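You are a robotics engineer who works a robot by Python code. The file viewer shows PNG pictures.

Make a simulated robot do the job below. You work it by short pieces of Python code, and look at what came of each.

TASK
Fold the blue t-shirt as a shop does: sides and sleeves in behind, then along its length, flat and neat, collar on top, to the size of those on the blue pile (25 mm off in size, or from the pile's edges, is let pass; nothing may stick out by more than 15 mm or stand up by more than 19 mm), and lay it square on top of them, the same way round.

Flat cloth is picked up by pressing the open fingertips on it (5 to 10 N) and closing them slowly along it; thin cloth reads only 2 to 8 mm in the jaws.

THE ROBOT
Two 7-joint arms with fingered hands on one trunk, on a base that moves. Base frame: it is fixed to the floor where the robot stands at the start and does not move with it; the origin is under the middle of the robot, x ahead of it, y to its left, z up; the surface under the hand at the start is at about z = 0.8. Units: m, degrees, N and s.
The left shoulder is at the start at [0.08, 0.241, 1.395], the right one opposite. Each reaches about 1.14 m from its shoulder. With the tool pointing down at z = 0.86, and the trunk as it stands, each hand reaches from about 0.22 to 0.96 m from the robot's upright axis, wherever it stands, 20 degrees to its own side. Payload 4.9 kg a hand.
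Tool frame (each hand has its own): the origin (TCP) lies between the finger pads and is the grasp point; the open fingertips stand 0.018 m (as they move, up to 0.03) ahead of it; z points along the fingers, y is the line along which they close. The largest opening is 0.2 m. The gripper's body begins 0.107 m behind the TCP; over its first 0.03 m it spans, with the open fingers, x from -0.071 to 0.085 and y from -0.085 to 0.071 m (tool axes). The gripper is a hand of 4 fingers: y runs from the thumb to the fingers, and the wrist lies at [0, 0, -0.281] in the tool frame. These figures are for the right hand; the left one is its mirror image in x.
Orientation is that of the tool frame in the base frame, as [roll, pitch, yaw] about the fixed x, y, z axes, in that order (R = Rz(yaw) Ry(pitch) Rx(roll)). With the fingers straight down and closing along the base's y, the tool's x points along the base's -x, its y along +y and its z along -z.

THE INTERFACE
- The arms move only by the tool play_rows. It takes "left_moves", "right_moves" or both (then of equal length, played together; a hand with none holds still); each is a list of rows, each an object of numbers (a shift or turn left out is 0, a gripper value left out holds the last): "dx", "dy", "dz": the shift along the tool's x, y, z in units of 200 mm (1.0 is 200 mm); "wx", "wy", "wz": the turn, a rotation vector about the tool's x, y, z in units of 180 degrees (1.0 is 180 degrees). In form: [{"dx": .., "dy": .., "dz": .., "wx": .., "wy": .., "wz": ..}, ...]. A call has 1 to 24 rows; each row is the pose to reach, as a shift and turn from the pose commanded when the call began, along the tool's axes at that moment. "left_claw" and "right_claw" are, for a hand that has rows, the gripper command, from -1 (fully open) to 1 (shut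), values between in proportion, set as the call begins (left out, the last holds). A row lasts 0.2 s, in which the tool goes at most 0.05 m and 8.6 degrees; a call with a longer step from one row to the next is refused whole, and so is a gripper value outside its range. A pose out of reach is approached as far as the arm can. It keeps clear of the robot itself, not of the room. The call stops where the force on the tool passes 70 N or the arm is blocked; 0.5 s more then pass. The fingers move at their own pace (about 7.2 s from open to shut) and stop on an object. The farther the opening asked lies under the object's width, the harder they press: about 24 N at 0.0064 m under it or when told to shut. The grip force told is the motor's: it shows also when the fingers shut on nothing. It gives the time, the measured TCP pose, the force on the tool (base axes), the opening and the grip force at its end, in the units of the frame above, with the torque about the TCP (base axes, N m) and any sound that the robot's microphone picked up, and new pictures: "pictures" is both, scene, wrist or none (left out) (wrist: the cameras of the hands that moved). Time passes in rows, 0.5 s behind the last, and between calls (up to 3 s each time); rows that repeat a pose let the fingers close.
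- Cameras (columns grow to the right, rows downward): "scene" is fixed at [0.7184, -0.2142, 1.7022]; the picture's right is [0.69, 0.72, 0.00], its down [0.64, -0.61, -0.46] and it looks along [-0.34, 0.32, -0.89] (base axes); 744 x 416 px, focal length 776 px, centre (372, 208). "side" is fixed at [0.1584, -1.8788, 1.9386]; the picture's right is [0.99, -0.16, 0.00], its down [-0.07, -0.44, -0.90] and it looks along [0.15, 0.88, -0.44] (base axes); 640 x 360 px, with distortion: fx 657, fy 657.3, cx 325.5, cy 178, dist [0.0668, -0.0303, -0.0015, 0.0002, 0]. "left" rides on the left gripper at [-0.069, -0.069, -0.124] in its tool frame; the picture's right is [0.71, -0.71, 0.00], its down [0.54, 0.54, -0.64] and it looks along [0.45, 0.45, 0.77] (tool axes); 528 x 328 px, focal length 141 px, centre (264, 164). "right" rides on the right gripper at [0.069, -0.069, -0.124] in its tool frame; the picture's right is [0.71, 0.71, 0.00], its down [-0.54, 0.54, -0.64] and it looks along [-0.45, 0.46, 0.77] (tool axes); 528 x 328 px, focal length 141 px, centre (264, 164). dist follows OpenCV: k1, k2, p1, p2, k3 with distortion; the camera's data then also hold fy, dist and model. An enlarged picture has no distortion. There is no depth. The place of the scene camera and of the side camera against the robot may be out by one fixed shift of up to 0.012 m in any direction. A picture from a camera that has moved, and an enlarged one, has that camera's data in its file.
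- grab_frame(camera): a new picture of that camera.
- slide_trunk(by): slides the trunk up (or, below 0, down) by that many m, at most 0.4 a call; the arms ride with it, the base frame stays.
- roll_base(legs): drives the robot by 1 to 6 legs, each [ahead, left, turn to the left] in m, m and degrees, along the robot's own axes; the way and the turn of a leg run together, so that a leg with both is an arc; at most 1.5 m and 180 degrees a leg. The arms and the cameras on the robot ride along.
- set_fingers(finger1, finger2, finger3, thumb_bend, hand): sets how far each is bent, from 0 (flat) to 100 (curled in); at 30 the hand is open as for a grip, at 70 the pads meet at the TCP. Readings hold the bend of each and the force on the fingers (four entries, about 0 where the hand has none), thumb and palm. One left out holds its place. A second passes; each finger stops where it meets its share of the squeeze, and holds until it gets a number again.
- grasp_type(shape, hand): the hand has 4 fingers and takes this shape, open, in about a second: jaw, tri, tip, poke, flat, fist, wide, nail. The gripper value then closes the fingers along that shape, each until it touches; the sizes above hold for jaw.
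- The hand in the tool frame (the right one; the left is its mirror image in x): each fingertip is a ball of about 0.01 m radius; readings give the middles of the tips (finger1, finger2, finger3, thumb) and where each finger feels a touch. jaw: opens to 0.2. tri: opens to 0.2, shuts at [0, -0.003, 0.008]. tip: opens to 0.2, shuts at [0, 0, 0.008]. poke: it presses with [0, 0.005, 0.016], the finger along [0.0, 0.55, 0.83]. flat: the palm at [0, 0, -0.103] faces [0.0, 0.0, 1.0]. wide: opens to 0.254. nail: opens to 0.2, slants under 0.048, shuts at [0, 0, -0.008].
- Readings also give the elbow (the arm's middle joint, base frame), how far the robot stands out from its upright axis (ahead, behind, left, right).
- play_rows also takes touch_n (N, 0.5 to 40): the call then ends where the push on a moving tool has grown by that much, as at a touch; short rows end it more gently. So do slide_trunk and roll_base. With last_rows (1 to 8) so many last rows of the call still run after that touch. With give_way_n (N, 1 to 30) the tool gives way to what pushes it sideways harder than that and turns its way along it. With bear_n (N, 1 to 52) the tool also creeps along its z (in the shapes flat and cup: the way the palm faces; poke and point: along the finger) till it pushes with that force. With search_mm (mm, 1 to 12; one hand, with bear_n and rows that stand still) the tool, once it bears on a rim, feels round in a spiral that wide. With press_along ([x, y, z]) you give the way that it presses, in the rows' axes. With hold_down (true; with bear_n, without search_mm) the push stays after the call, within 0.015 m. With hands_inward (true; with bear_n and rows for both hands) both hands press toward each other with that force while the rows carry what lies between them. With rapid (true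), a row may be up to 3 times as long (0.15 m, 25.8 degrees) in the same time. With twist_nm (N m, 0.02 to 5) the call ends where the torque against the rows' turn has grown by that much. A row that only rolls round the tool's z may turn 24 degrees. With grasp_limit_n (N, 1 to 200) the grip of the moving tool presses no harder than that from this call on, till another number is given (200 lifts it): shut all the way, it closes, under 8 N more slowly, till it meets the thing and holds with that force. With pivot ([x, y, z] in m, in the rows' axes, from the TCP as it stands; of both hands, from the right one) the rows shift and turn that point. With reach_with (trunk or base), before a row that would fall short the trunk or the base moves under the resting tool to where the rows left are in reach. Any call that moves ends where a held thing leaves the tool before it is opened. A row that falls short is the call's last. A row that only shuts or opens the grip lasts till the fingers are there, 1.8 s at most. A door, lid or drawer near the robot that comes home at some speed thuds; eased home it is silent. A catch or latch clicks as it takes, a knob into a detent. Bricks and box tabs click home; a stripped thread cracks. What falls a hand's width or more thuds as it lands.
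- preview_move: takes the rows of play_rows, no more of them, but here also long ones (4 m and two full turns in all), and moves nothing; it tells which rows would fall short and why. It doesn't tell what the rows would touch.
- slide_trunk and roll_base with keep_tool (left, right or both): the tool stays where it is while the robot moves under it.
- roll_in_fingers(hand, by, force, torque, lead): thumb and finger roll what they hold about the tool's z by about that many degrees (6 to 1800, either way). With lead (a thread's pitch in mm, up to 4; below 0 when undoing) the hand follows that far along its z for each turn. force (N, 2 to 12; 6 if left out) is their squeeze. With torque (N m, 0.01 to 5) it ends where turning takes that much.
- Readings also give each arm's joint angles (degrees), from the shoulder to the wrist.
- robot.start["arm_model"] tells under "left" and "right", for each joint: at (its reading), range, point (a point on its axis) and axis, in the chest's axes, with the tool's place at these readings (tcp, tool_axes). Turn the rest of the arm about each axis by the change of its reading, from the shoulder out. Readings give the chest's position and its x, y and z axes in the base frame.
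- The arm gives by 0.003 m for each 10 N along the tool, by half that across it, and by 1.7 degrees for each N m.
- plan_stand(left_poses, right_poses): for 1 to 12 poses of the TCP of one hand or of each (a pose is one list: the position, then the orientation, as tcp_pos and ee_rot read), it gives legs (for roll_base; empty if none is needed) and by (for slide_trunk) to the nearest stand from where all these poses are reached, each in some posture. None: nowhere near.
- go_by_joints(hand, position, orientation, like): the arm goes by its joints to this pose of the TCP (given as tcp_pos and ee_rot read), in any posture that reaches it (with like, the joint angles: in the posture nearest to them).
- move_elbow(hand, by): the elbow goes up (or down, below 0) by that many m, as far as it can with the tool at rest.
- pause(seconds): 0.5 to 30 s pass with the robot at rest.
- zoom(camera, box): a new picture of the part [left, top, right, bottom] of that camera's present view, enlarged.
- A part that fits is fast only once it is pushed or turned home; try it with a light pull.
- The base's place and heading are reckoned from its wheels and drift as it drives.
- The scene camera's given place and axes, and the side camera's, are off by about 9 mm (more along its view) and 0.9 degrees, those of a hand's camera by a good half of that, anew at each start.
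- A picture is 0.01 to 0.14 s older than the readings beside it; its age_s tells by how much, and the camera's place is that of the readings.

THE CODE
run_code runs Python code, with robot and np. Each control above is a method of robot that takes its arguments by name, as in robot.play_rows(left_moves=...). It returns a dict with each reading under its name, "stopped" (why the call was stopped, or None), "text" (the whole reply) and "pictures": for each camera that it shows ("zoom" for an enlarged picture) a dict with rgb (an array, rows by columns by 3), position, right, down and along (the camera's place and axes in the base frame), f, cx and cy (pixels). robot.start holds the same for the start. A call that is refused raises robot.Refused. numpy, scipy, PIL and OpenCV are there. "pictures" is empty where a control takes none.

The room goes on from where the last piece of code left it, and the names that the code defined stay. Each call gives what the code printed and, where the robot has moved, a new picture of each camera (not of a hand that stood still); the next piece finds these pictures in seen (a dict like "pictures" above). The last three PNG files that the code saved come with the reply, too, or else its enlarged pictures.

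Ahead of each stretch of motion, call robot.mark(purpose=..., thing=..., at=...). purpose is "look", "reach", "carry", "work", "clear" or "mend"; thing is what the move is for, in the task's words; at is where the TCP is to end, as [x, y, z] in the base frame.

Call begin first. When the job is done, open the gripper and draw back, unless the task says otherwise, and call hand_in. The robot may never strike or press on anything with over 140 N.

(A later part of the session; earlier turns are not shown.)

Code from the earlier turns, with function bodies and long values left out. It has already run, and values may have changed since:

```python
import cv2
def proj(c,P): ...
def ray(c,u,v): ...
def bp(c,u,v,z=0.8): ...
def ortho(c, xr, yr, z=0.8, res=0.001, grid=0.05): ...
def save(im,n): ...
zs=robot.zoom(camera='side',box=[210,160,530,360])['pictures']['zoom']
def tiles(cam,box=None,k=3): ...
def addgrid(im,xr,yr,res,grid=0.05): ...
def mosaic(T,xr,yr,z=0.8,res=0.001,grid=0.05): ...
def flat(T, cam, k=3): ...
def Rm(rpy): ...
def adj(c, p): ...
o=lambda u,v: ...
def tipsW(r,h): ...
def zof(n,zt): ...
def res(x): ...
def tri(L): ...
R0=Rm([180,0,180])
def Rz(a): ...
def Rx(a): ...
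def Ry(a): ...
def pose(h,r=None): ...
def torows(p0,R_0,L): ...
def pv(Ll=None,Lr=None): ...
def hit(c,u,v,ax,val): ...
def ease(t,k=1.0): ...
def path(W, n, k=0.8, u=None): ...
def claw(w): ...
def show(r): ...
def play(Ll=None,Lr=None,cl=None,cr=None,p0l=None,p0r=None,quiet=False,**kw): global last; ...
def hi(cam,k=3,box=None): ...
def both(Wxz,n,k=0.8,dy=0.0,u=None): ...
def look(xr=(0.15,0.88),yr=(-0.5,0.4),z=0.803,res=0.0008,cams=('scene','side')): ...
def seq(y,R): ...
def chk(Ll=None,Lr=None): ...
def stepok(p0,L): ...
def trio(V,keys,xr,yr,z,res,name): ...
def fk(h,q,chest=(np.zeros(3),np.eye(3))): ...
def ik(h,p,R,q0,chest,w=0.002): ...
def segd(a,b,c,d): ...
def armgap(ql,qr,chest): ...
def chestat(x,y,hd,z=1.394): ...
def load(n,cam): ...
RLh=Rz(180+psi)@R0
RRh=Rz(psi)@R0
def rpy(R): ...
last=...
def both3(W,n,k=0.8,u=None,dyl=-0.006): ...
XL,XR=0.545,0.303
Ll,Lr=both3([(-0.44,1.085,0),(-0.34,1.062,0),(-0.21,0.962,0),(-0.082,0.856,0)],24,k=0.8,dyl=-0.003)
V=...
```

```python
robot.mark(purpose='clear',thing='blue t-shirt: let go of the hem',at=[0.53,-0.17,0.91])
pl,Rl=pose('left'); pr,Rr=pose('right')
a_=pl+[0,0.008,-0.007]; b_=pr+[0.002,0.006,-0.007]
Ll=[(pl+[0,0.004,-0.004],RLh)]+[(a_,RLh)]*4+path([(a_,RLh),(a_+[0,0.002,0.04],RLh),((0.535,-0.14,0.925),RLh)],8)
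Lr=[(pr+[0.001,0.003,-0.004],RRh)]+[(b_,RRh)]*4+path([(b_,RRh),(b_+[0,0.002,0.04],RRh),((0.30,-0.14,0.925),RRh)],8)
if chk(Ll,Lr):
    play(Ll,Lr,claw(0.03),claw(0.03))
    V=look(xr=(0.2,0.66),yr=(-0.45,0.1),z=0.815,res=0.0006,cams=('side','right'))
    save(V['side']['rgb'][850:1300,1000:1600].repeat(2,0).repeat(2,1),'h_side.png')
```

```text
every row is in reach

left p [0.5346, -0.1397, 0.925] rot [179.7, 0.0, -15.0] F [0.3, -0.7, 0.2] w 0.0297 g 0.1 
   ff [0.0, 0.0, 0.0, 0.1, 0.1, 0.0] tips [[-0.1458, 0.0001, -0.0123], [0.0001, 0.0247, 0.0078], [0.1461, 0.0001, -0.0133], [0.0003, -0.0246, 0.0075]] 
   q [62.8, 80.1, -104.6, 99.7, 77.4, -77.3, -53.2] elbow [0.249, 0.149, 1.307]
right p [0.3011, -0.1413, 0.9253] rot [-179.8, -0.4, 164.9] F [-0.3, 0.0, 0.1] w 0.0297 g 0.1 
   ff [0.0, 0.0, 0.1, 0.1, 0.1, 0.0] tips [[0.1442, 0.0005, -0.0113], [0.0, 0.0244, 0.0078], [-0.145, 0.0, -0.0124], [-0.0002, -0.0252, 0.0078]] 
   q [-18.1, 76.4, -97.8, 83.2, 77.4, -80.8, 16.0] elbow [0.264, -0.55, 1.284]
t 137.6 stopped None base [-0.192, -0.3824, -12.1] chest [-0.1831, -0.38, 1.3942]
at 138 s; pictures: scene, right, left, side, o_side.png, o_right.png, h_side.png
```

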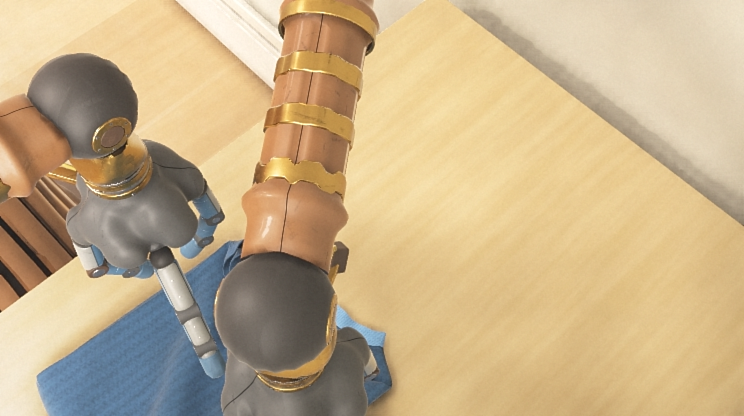

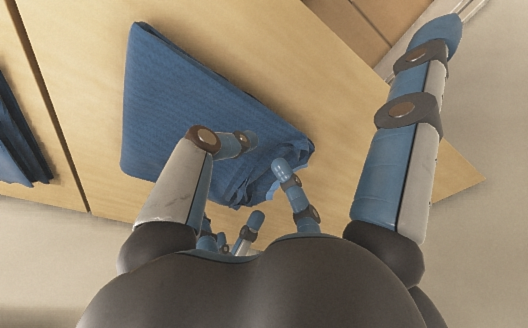

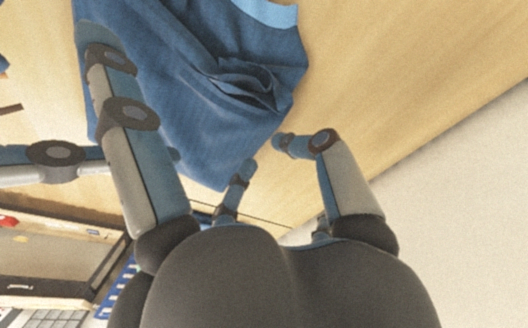

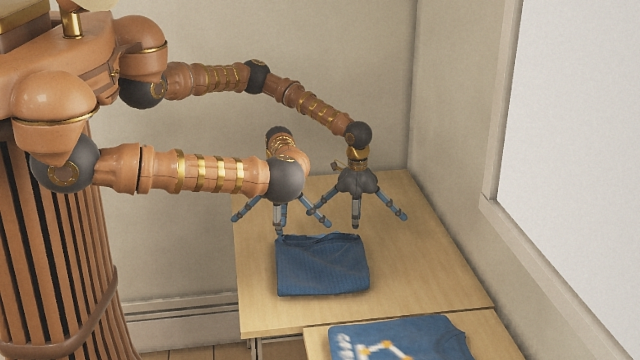

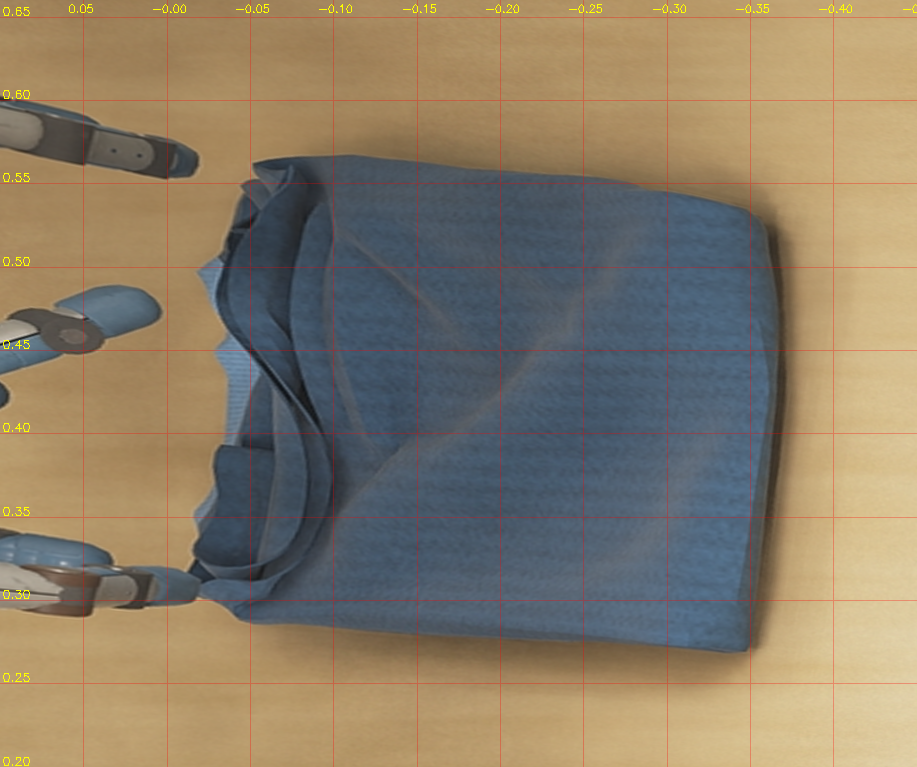

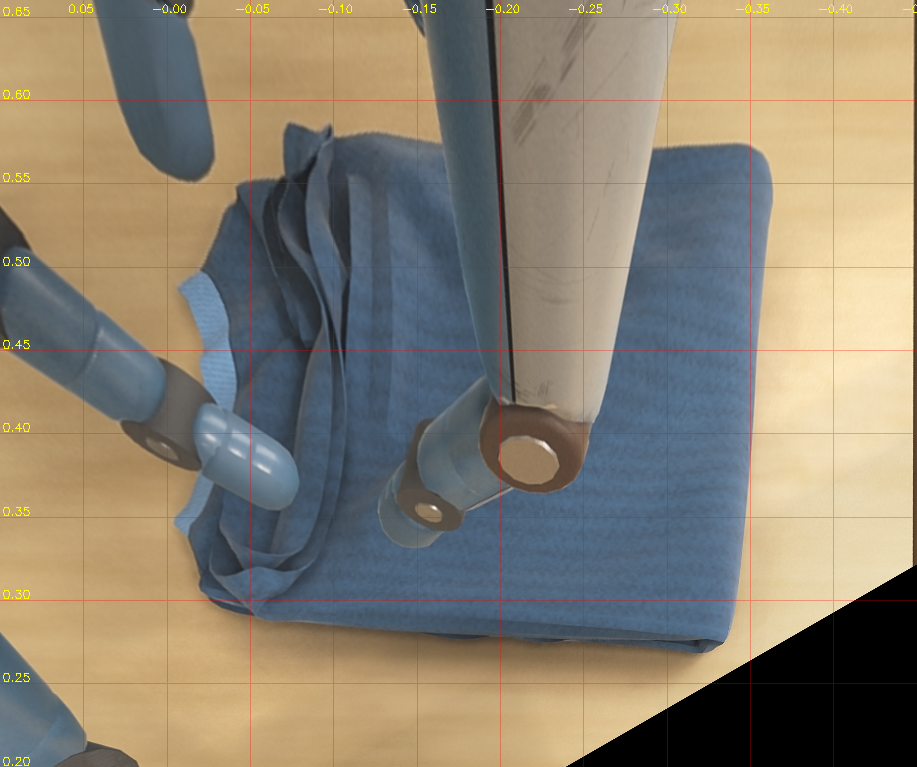

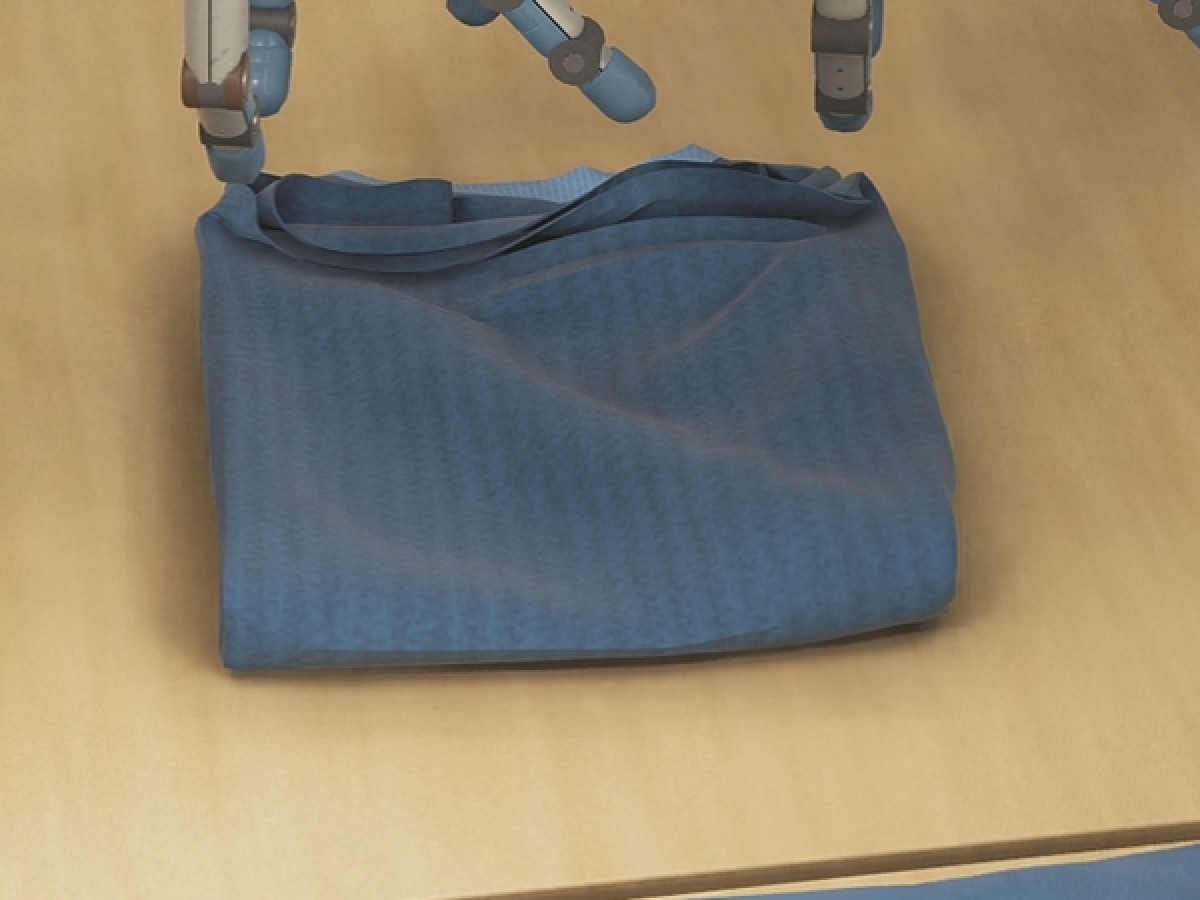

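```python
from scipy.ndimage import gaussian_filter, uniform_filter
import matplotlib; matplotlib.use('Agg')
def gray(c): return cv2.cvtColor(np.ascontiguousarray(c['rgb']),cv2.COLOR_RGB2GRAY).astype(np.float32)
def sweep(Cs,xr,yr,zs,res=0.001,s1=1.2,s2=5,sw=8):
    xs=np.arange(xr[1],xr[0],-res); ys=np.arange(yr[1],yr[0],-res); X,Y=np.meshgrid(xs,ys,indexing='ij')
    G=[np.log(gray(c)+5) for c in Cs]; vol=[]
    for z in zs:
        P=np.stack([X,Y,np.full_like(X,z)],-1); I=[]
        for c,g in zip(Cs,G):
            uv=proj(c,P).astype(np.float32); im=cv2.remap(g,uv[...,0]-.5,uv[...,1]-.5,cv2.INTER_LINEAR,borderMode=cv2.BORDER_REPLICATE)
            d=cv2.GaussianBlur(im,(0,0),s1)-cv2.GaussianBlur(im,(0,0),s2); d=d/np.sqrt(cv2.GaussianBlur(d*d,(0,0),s2)+1e-6); I.append(d)
        s=0;k=0
        for i in range(len(I)):
            for j in range(i): s=s+cv2.GaussianBlur(I[i]*I[j],(0,0),sw); k+=1
        vol.append(s/k)
    vol=np.array(vol); return np.array(zs)[vol.argmax(0)],vol.max(0),xs,ys
def hshow(Hm,Q,xr,yr,res,z0,z1,thr=0.2,up=2):
    im=cv2.applyColorMap(np.clip((Hm-z0)/(z1-z0)*255,0,255).astype(np.uint8),cv2.COLORMAP_JET)[...,::-1].copy(); im[Q<thr]//=4
    im=cv2.resize(im,None,fx=up,fy=up,interpolation=cv2.INTER_NEAREST); im=addgrid(im,xr,yr,res/up)
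    st_=int(0.025/res)
    for i in range(st_//2,Hm.shape[0],st_):
        for j in range(st_//2,Hm.shape[1],st_):
            if Q[i,j]>thr: cv2.putText(im,'%d'%round((Hm[i,j]-0.8)*1000),(j*up-8,i*up+4),0,0.42,(255,255,255) if Hm[i,j]<z0+.3*(z1-z0) else (0,0,0),1)
    return im
V['left']=hi('left',4,[60,0,330,230]); V['right']=hi('right',4,[100,0,340,230]); V['side']=hi('side',6,[265,220,385,305]); V['scene']=hi('scene',4,[20,230,400,416])
xr,yr=(0.24,0.6),(-0.39,0.03); zs=np.arange(0.795,0.87,0.001); ims=[]
for pair in (('left','right'),('right','side'),('scene','right'),('left','side')):
    Hm,Q,_,_=sweep([V[k] for k in pair],xr,yr,zs); ims.append(hshow(Hm,Q,xr,yr,0.001,0.80,0.86,0.3))
save(np.vstack([np.hstack(ims[:2]),np.hstack(ims[2:])]),'a.png')
```

```text
Traceback (most recent call last):
  File "code52", line 3, in <module>
    import matplotlib; matplotlib.use('Agg')
    ^^^^^^^^^^^^^^^^^
ModuleNotFoundError: No module named 'matplotlib'
at 138 s; pictures: none, as the robot has not moved
```

```python
def gray(c): return cv2.cvtColor(np.ascontiguousarray(c['rgb']),cv2.COLOR_RGB2GRAY).astype(np.float32)
def sweep(Cs,xr,yr,zs,res=0.001,s1=1.2,s2=5,sw=8):
    xs=np.arange(xr[1],xr[0],-res); ys=np.arange(yr[1],yr[0],-res); X,Y=np.meshgrid(xs,ys,indexing='ij')
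    G=[np.log(gray(c)+5) for c in Cs]; vol=[]
    for z in zs:
        P=np.stack([X,Y,np.full_like(X,z)],-1); I=[]
        for c,g in zip(Cs,G):
            uv=proj(c,P).astype(np.float32); im=cv2.remap(g,uv[...,0]-.5,uv[...,1]-.5,cv2.INTER_LINEAR,borderMode=cv2.BORDER_REPLICATE)
            d=cv2.GaussianBlur(im,(0,0),s1)-cv2.GaussianBlur(im,(0,0),s2); d=d/np.sqrt(cv2.GaussianBlur(d*d,(0,0),s2)+1e-6); I.append(d)
        s=0;k=0
        for i in range(len(I)):
            for j in range(i): s=s+cv2.GaussianBlur(I[i]*I[j],(0,0),sw); k+=1
        vol.append(s/k)
    vol=np.array(vol); return np.array(zs)[vol.argmax(0)],vol.max(0),xs,ys
def hshow(Hm,Q,xr,yr,res,z0,z1,thr=0.2,up=2,zb=0.8):
    im=cv2.applyColorMap(np.clip((Hm-z0)/(z1-z0)*255,0,255).astype(np.uint8),cv2.COLORMAP_JET)[...,::-1].copy(); im[Q<thr]//=4
    im=cv2.resize(im,None,fx=up,fy=up,interpolation=cv2.INTER_NEAREST); im=addgrid(im,xr,yr,res/up)
    st_=int(0.025/res)
    for i in range(st_//2,Hm.shape[0],st_):
        for j in range(st_//2,Hm.shape[1],st_):
            if Q[i,j]>thr: cv2.putText(im,'%d'%round((Hm[i,j]-zb)*1000),(j*up-8,i*up+4),0,0.42,(255,255,255) if Hm[i,j]<z0+.3*(z1-z0) else (0,0,0),1)
    return im
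V['left']=hi('left',4,[60,0,330,230]); V['right']=hi('right',4,[100,0,340,230]); V['side']=hi('side',6,[265,220,385,305]); V['scene']=hi('scene',4,[20,230,400,416])
xr,yr=(0.24,0.6),(-0.39,0.03); zs=np.arange(0.795,0.87,0.001); ims=[]
for pair in (('left','right'),('right','side'),('scene','right'),('left','side')):
    Hm,Q,_,_=sweep([V[k] for k in pair],xr,yr,zs); ims.append(hshow(Hm,Q,xr,yr,0.001,0.80,0.86,0.3))
save(np.vstack([np.hstack(ims[:2]),np.hstack(ims[2:])]),'a.png')
```

```text
at 138 s; pictures: a.png
```

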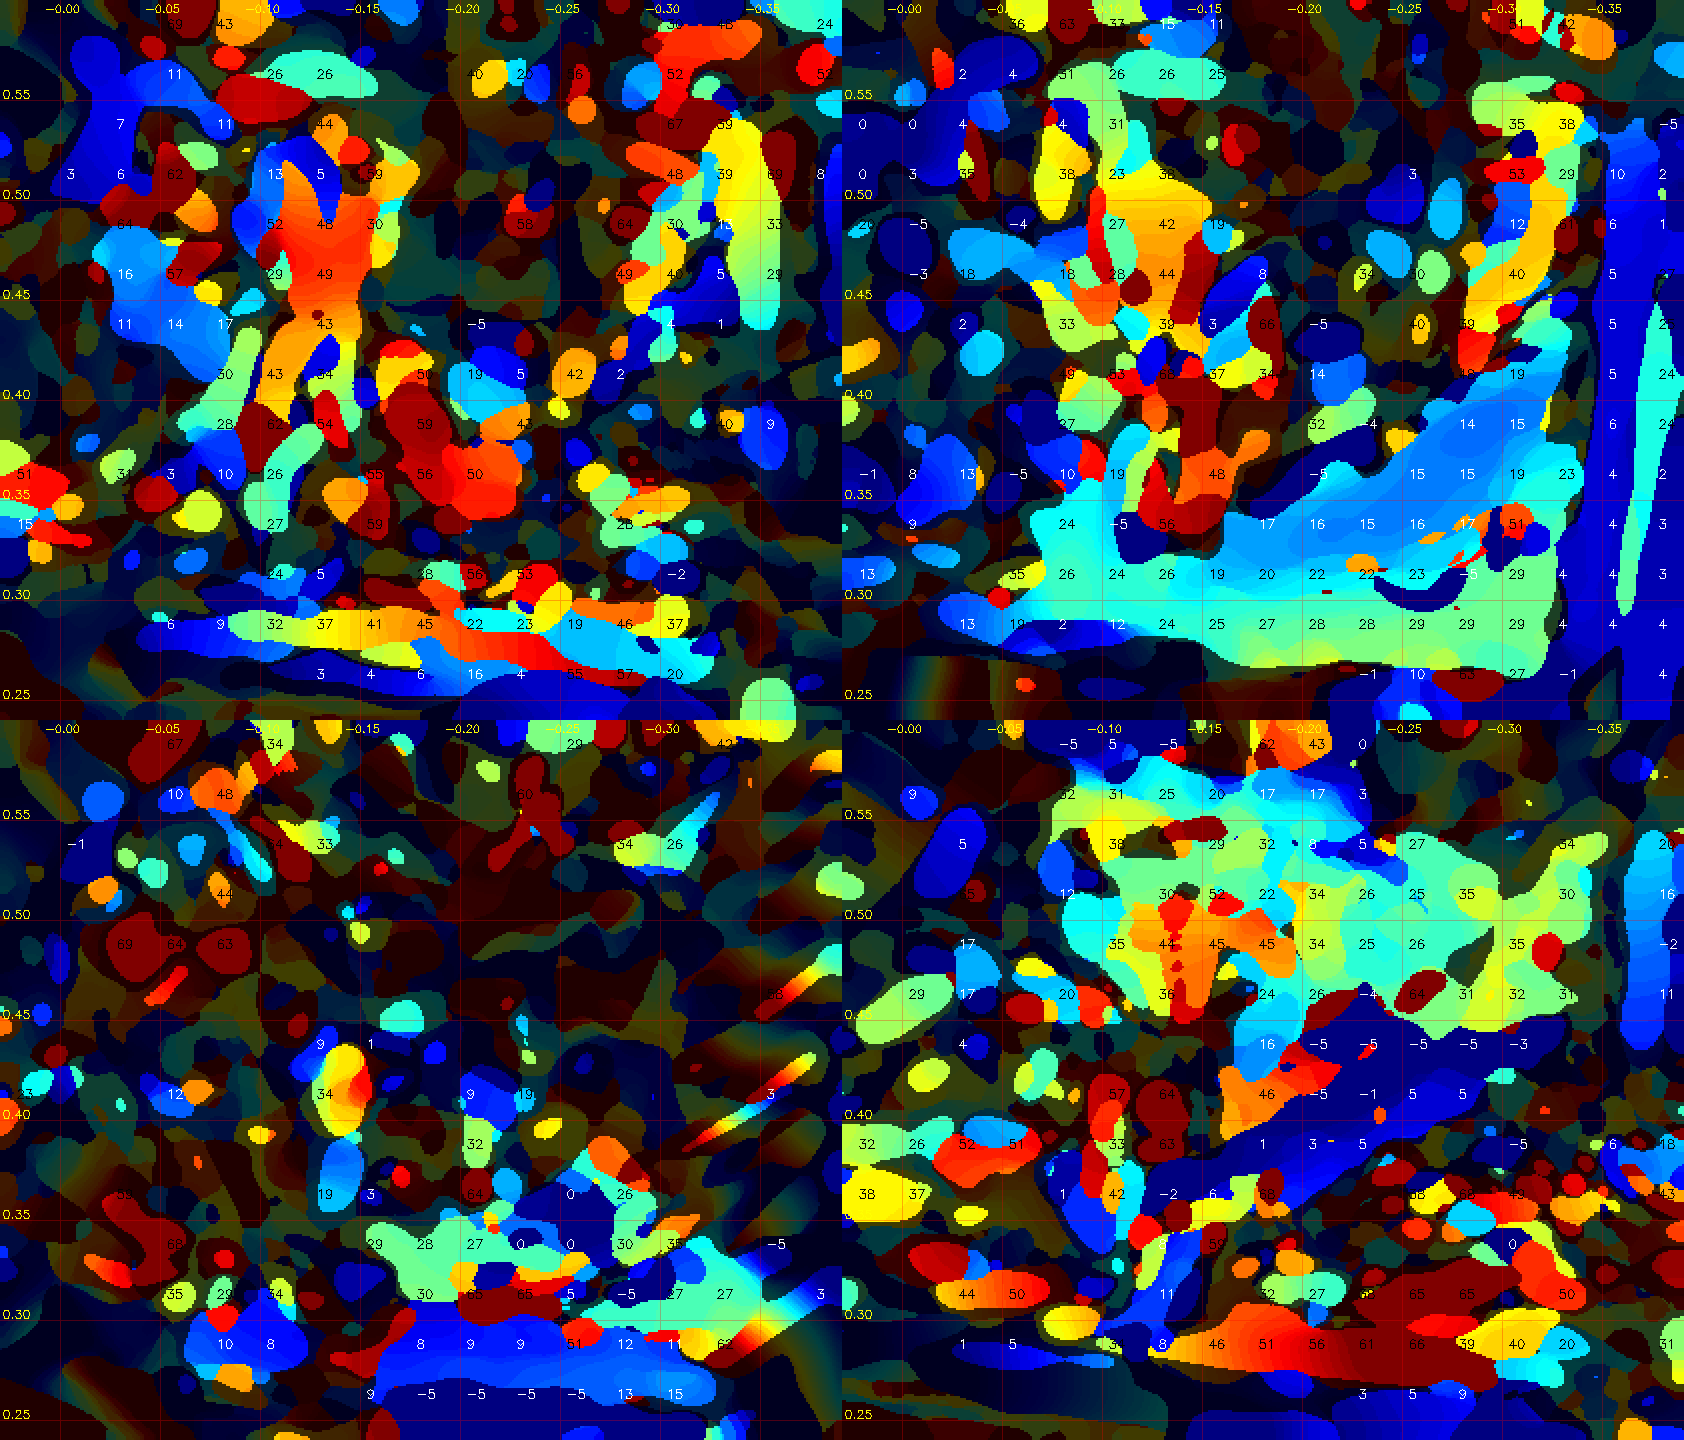

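```python
RLs=Rz(135)@R0; RRs=Rz(-45)@R0
def sw(h,R,x0):
    s0=np.array([x0,-0.205,0.840]); s1=np.array([x0+0.012,-0.025,0.839])
    A=path([pose(h),(s0+[0,0,0.045],R),(s0,R)],9,u=[0,0.65,1])
    B=[(s0+(s1-s0)*ease(i/15,0.4),R) for i in range(1,16)]
    Cc=path([(s1,R),(s1+[0,0.004,0.035],R),(s1+[0,-0.06,0.09],R)],7)
    return A,B,Cc
Al,Bl,Cl=sw('left',RLs,0.506); Ar,Br,Cr=sw('right',RRs,0.324)
print(stepok(pose('left'),Al))
if chk((Al+Bl+Cl)[1::2],(Ar+Br+Cr)[1::2]):
    robot.mark(purpose='work',thing='blue t-shirt: smooth the hem flat',at=[0.518,-0.025,0.839])
    play(Al,Ar,claw(0.07),claw(0.07),quiet=True); print(last['left_tcp_pos'],last['right_tcp_pos'],last['left_wrist_force'],last['right_wrist_force'],last['stopped'])
    play(Bl+Cl,Br+Cr)
    V=look(xr=(0.2,0.66),yr=(-0.45,0.1),z=0.815,res=0.0006,cams=('side','right'))
    save(V['side']['rgb'][850:1300,1000:1600].repeat(2,0).repeat(2,1),'h_side.png')
```

```text
(np.float64(0.020114375665336123), np.float64(7.154512199417029))
every row is in reach

[0.5063, -0.2044, 0.8401] [0.3238, -0.2047, 0.84] [-0.6, -0.2, 0.5] [1.2, 0.2, 0.0] None
left p [0.5183, -0.085, 0.9278] rot [-179.8, -0.1, -45.2] F [-0.8, 1.6, 1.0] w 0.07 g 0.0 
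   ff [0.1, 0.0, 0.1, 0.2, 0.2, 0.0] tips [[-0.1458, 0.0001, -0.0123], [-0.0001, 0.0449, 0.0075], [0.1461, 0.0001, -0.0133], [0.0003, -0.0451, 0.0079]] 
   q [68.0, 84.6, -108.6, 102.2, 79.9, -73.0, -86.3] elbow [0.222, 0.18, 1.339]
right p [0.3359, -0.0855, 0.9291] rot [179.8, 0.2, 135.0] F [1.0, 0.3, -1.3] w 0.069 g 0.1 
   ff [0.0, 0.0, 0.0, 0.1, 0.0, 0.1] tips [[0.1442, 0.0005, -0.0113], [0.0, 0.0437, 0.0083], [-0.1438, 0.0007, -0.0124], [0.0002, -0.044, 0.0078]] 
   q [-26.4, 75.8, -93.6, 68.7, 77.3, -81.4, 39.3] elbow [0.247, -0.489, 1.282]
t 144.8 stopped None base [-0.192, -0.3824, -12.1] chest [-0.1831, -0.3794, 1.3946]
at 145 s; pictures: scene, right, left, side, o_side.png, o_right.png, h_side.png
```

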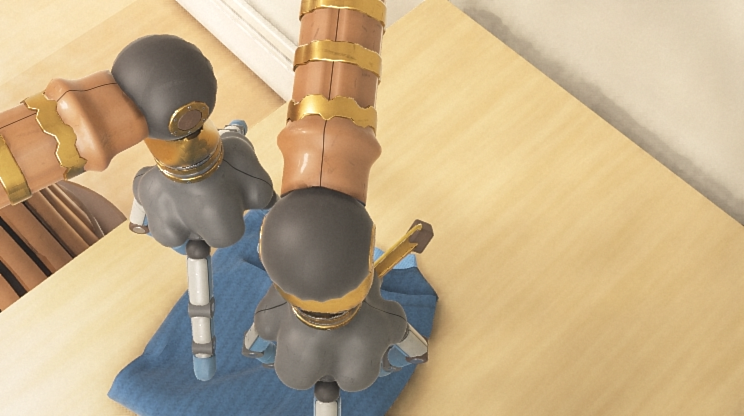

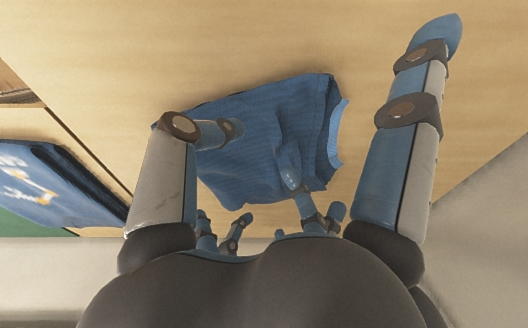

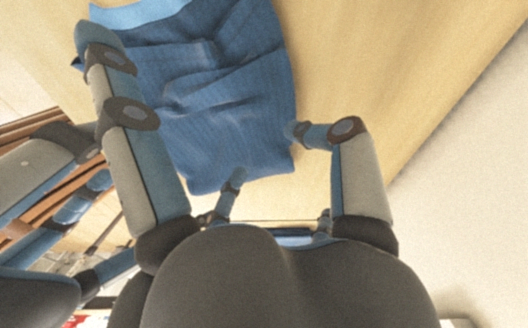

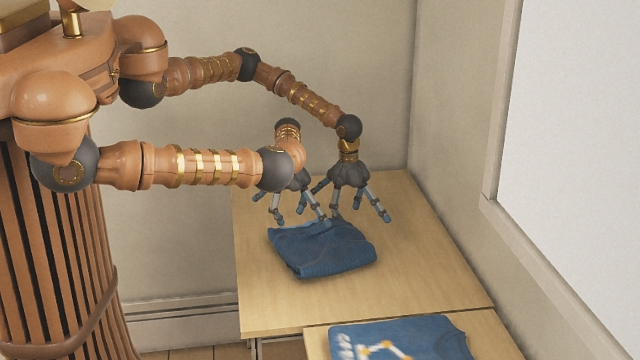

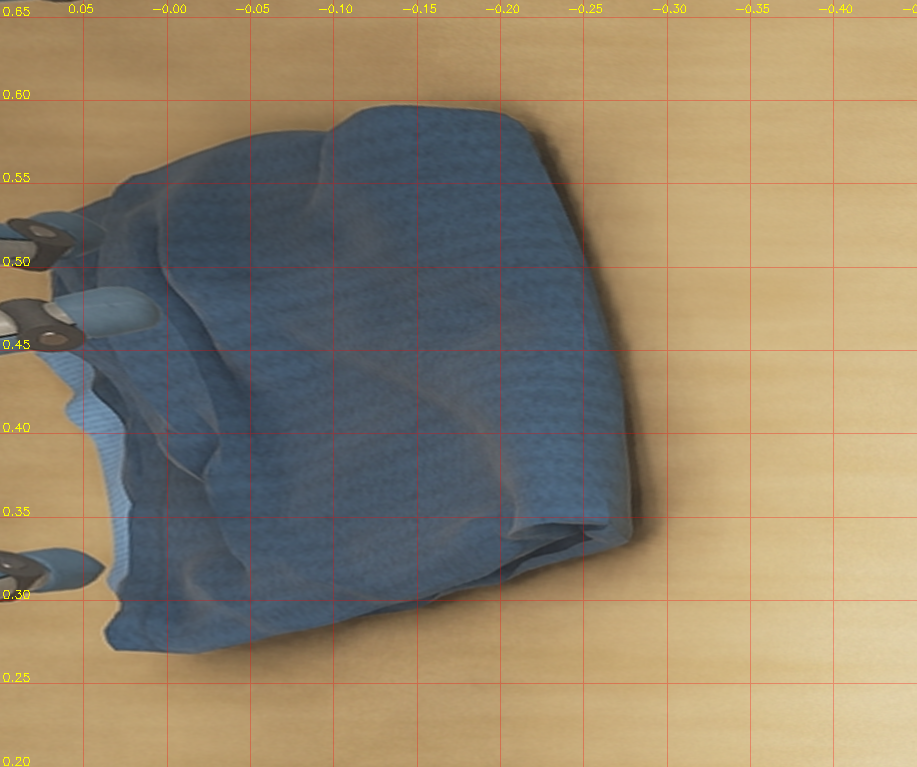

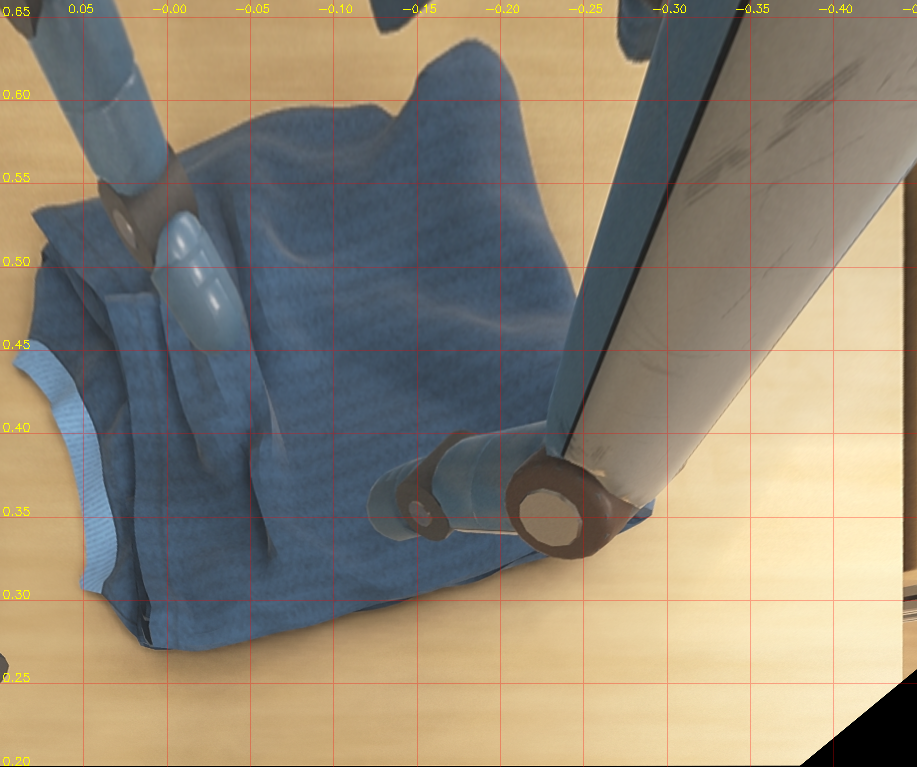

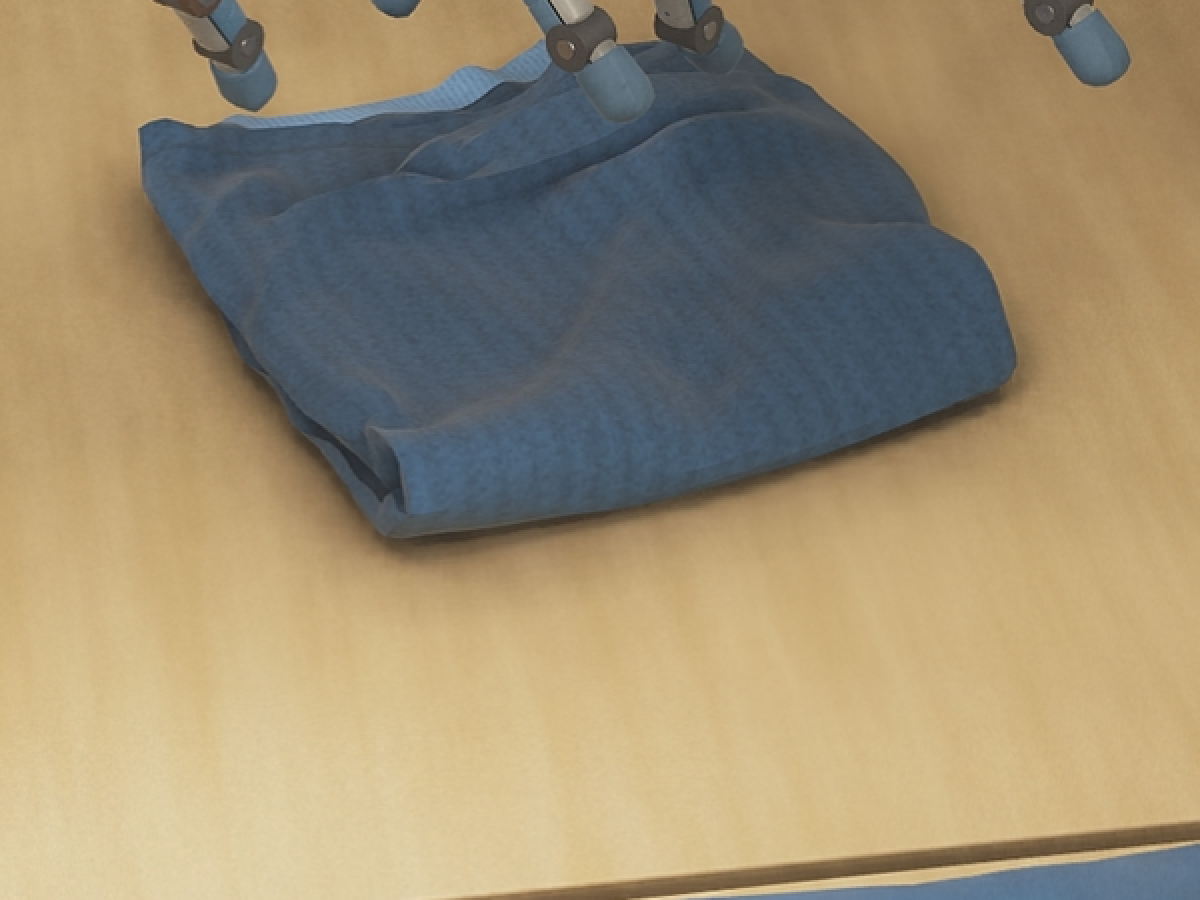

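```python
robot.mark(purpose='reach',thing='blue t-shirt: its fold end',at=[0.57,-0.21,0.83])
RLf=Rz(180)@R0; RRf=R0
Ll=path([pose('left'),((0.585,-0.25,0.93),RLf)],10); Lr=path([pose('right'),((0.35,-0.31,0.93),RRf)],10)
print(stepok(pose('left'),Ll))
if chk(Ll,Lr):
    play(Ll,Lr,claw(0.035),claw(0.035))
    V=dict(scene=hi('scene',3,[80,180,460,416]),side=hi('side',6,[258,210,385,290]),right=hi('right',4,[130,20,400,240]),left=hi('left',4,[0,0,330,200]))
    A=[ortho(V[k],(0.22,0.66),(-0.34,0.14),z=0.82,res=0.0006) for k in V]
    save(np.vstack([np.hstack(A[:2]),np.hstack(A[2:])]),'a.png')
    save(V['side']['rgb'][1260:1740,1548:2310].repeat(2,0).repeat(2,1),'b.png')
    save(V['right']['rgb'][80:960,520:1600],'c.png')
```

```text
(np.float64(0.024633151128282394), np.float64(6.255728381340612))
every row is in reach

left p [0.5852, -0.2499, 0.931] rot [179.6, 0.2, 0.1] F [1.2, 0.2, 1.4] w 0.0347 g 0.1 
   ff [0.1, 0.0, 0.1, 0.0, 0.0, 0.0] tips [[-0.1458, 0.0001, -0.0123], [0.0, 0.0263, 0.0077], [0.1448, 0.0, -0.0107], [-0.0008, -0.0277, 0.0079]] 
   q [48.1, 80.2, -102.3, 89.4, 80.2, -77.4, -34.3] elbow [0.319, 0.06, 1.31]
right p [0.3504, -0.3097, 0.9299] rot [179.6, -0.3, 179.8] F [0.3, -0.3, 0.5] w 0.0363 g 0.2 
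   ff [0.1, 0.0, 0.0, 0.1, 0.0, 0.0] tips [[0.1461, -0.0004, -0.0136], [-0.0004, 0.0268, 0.0076], [-0.1459, 0.0003, -0.0133], [0.0004, -0.0266, 0.0086]] 
   q [3.1, 78.4, -102.2, 97.8, 76.7, -79.3, -5.0] elbow [0.269, -0.712, 1.297]
t 147.3 stopped None base [-0.192, -0.3824, -12.1] chest [-0.1825, -0.3819, 1.3948]
at 147 s; pictures: scene, right, left, side, a.png, b.png, c.png
```

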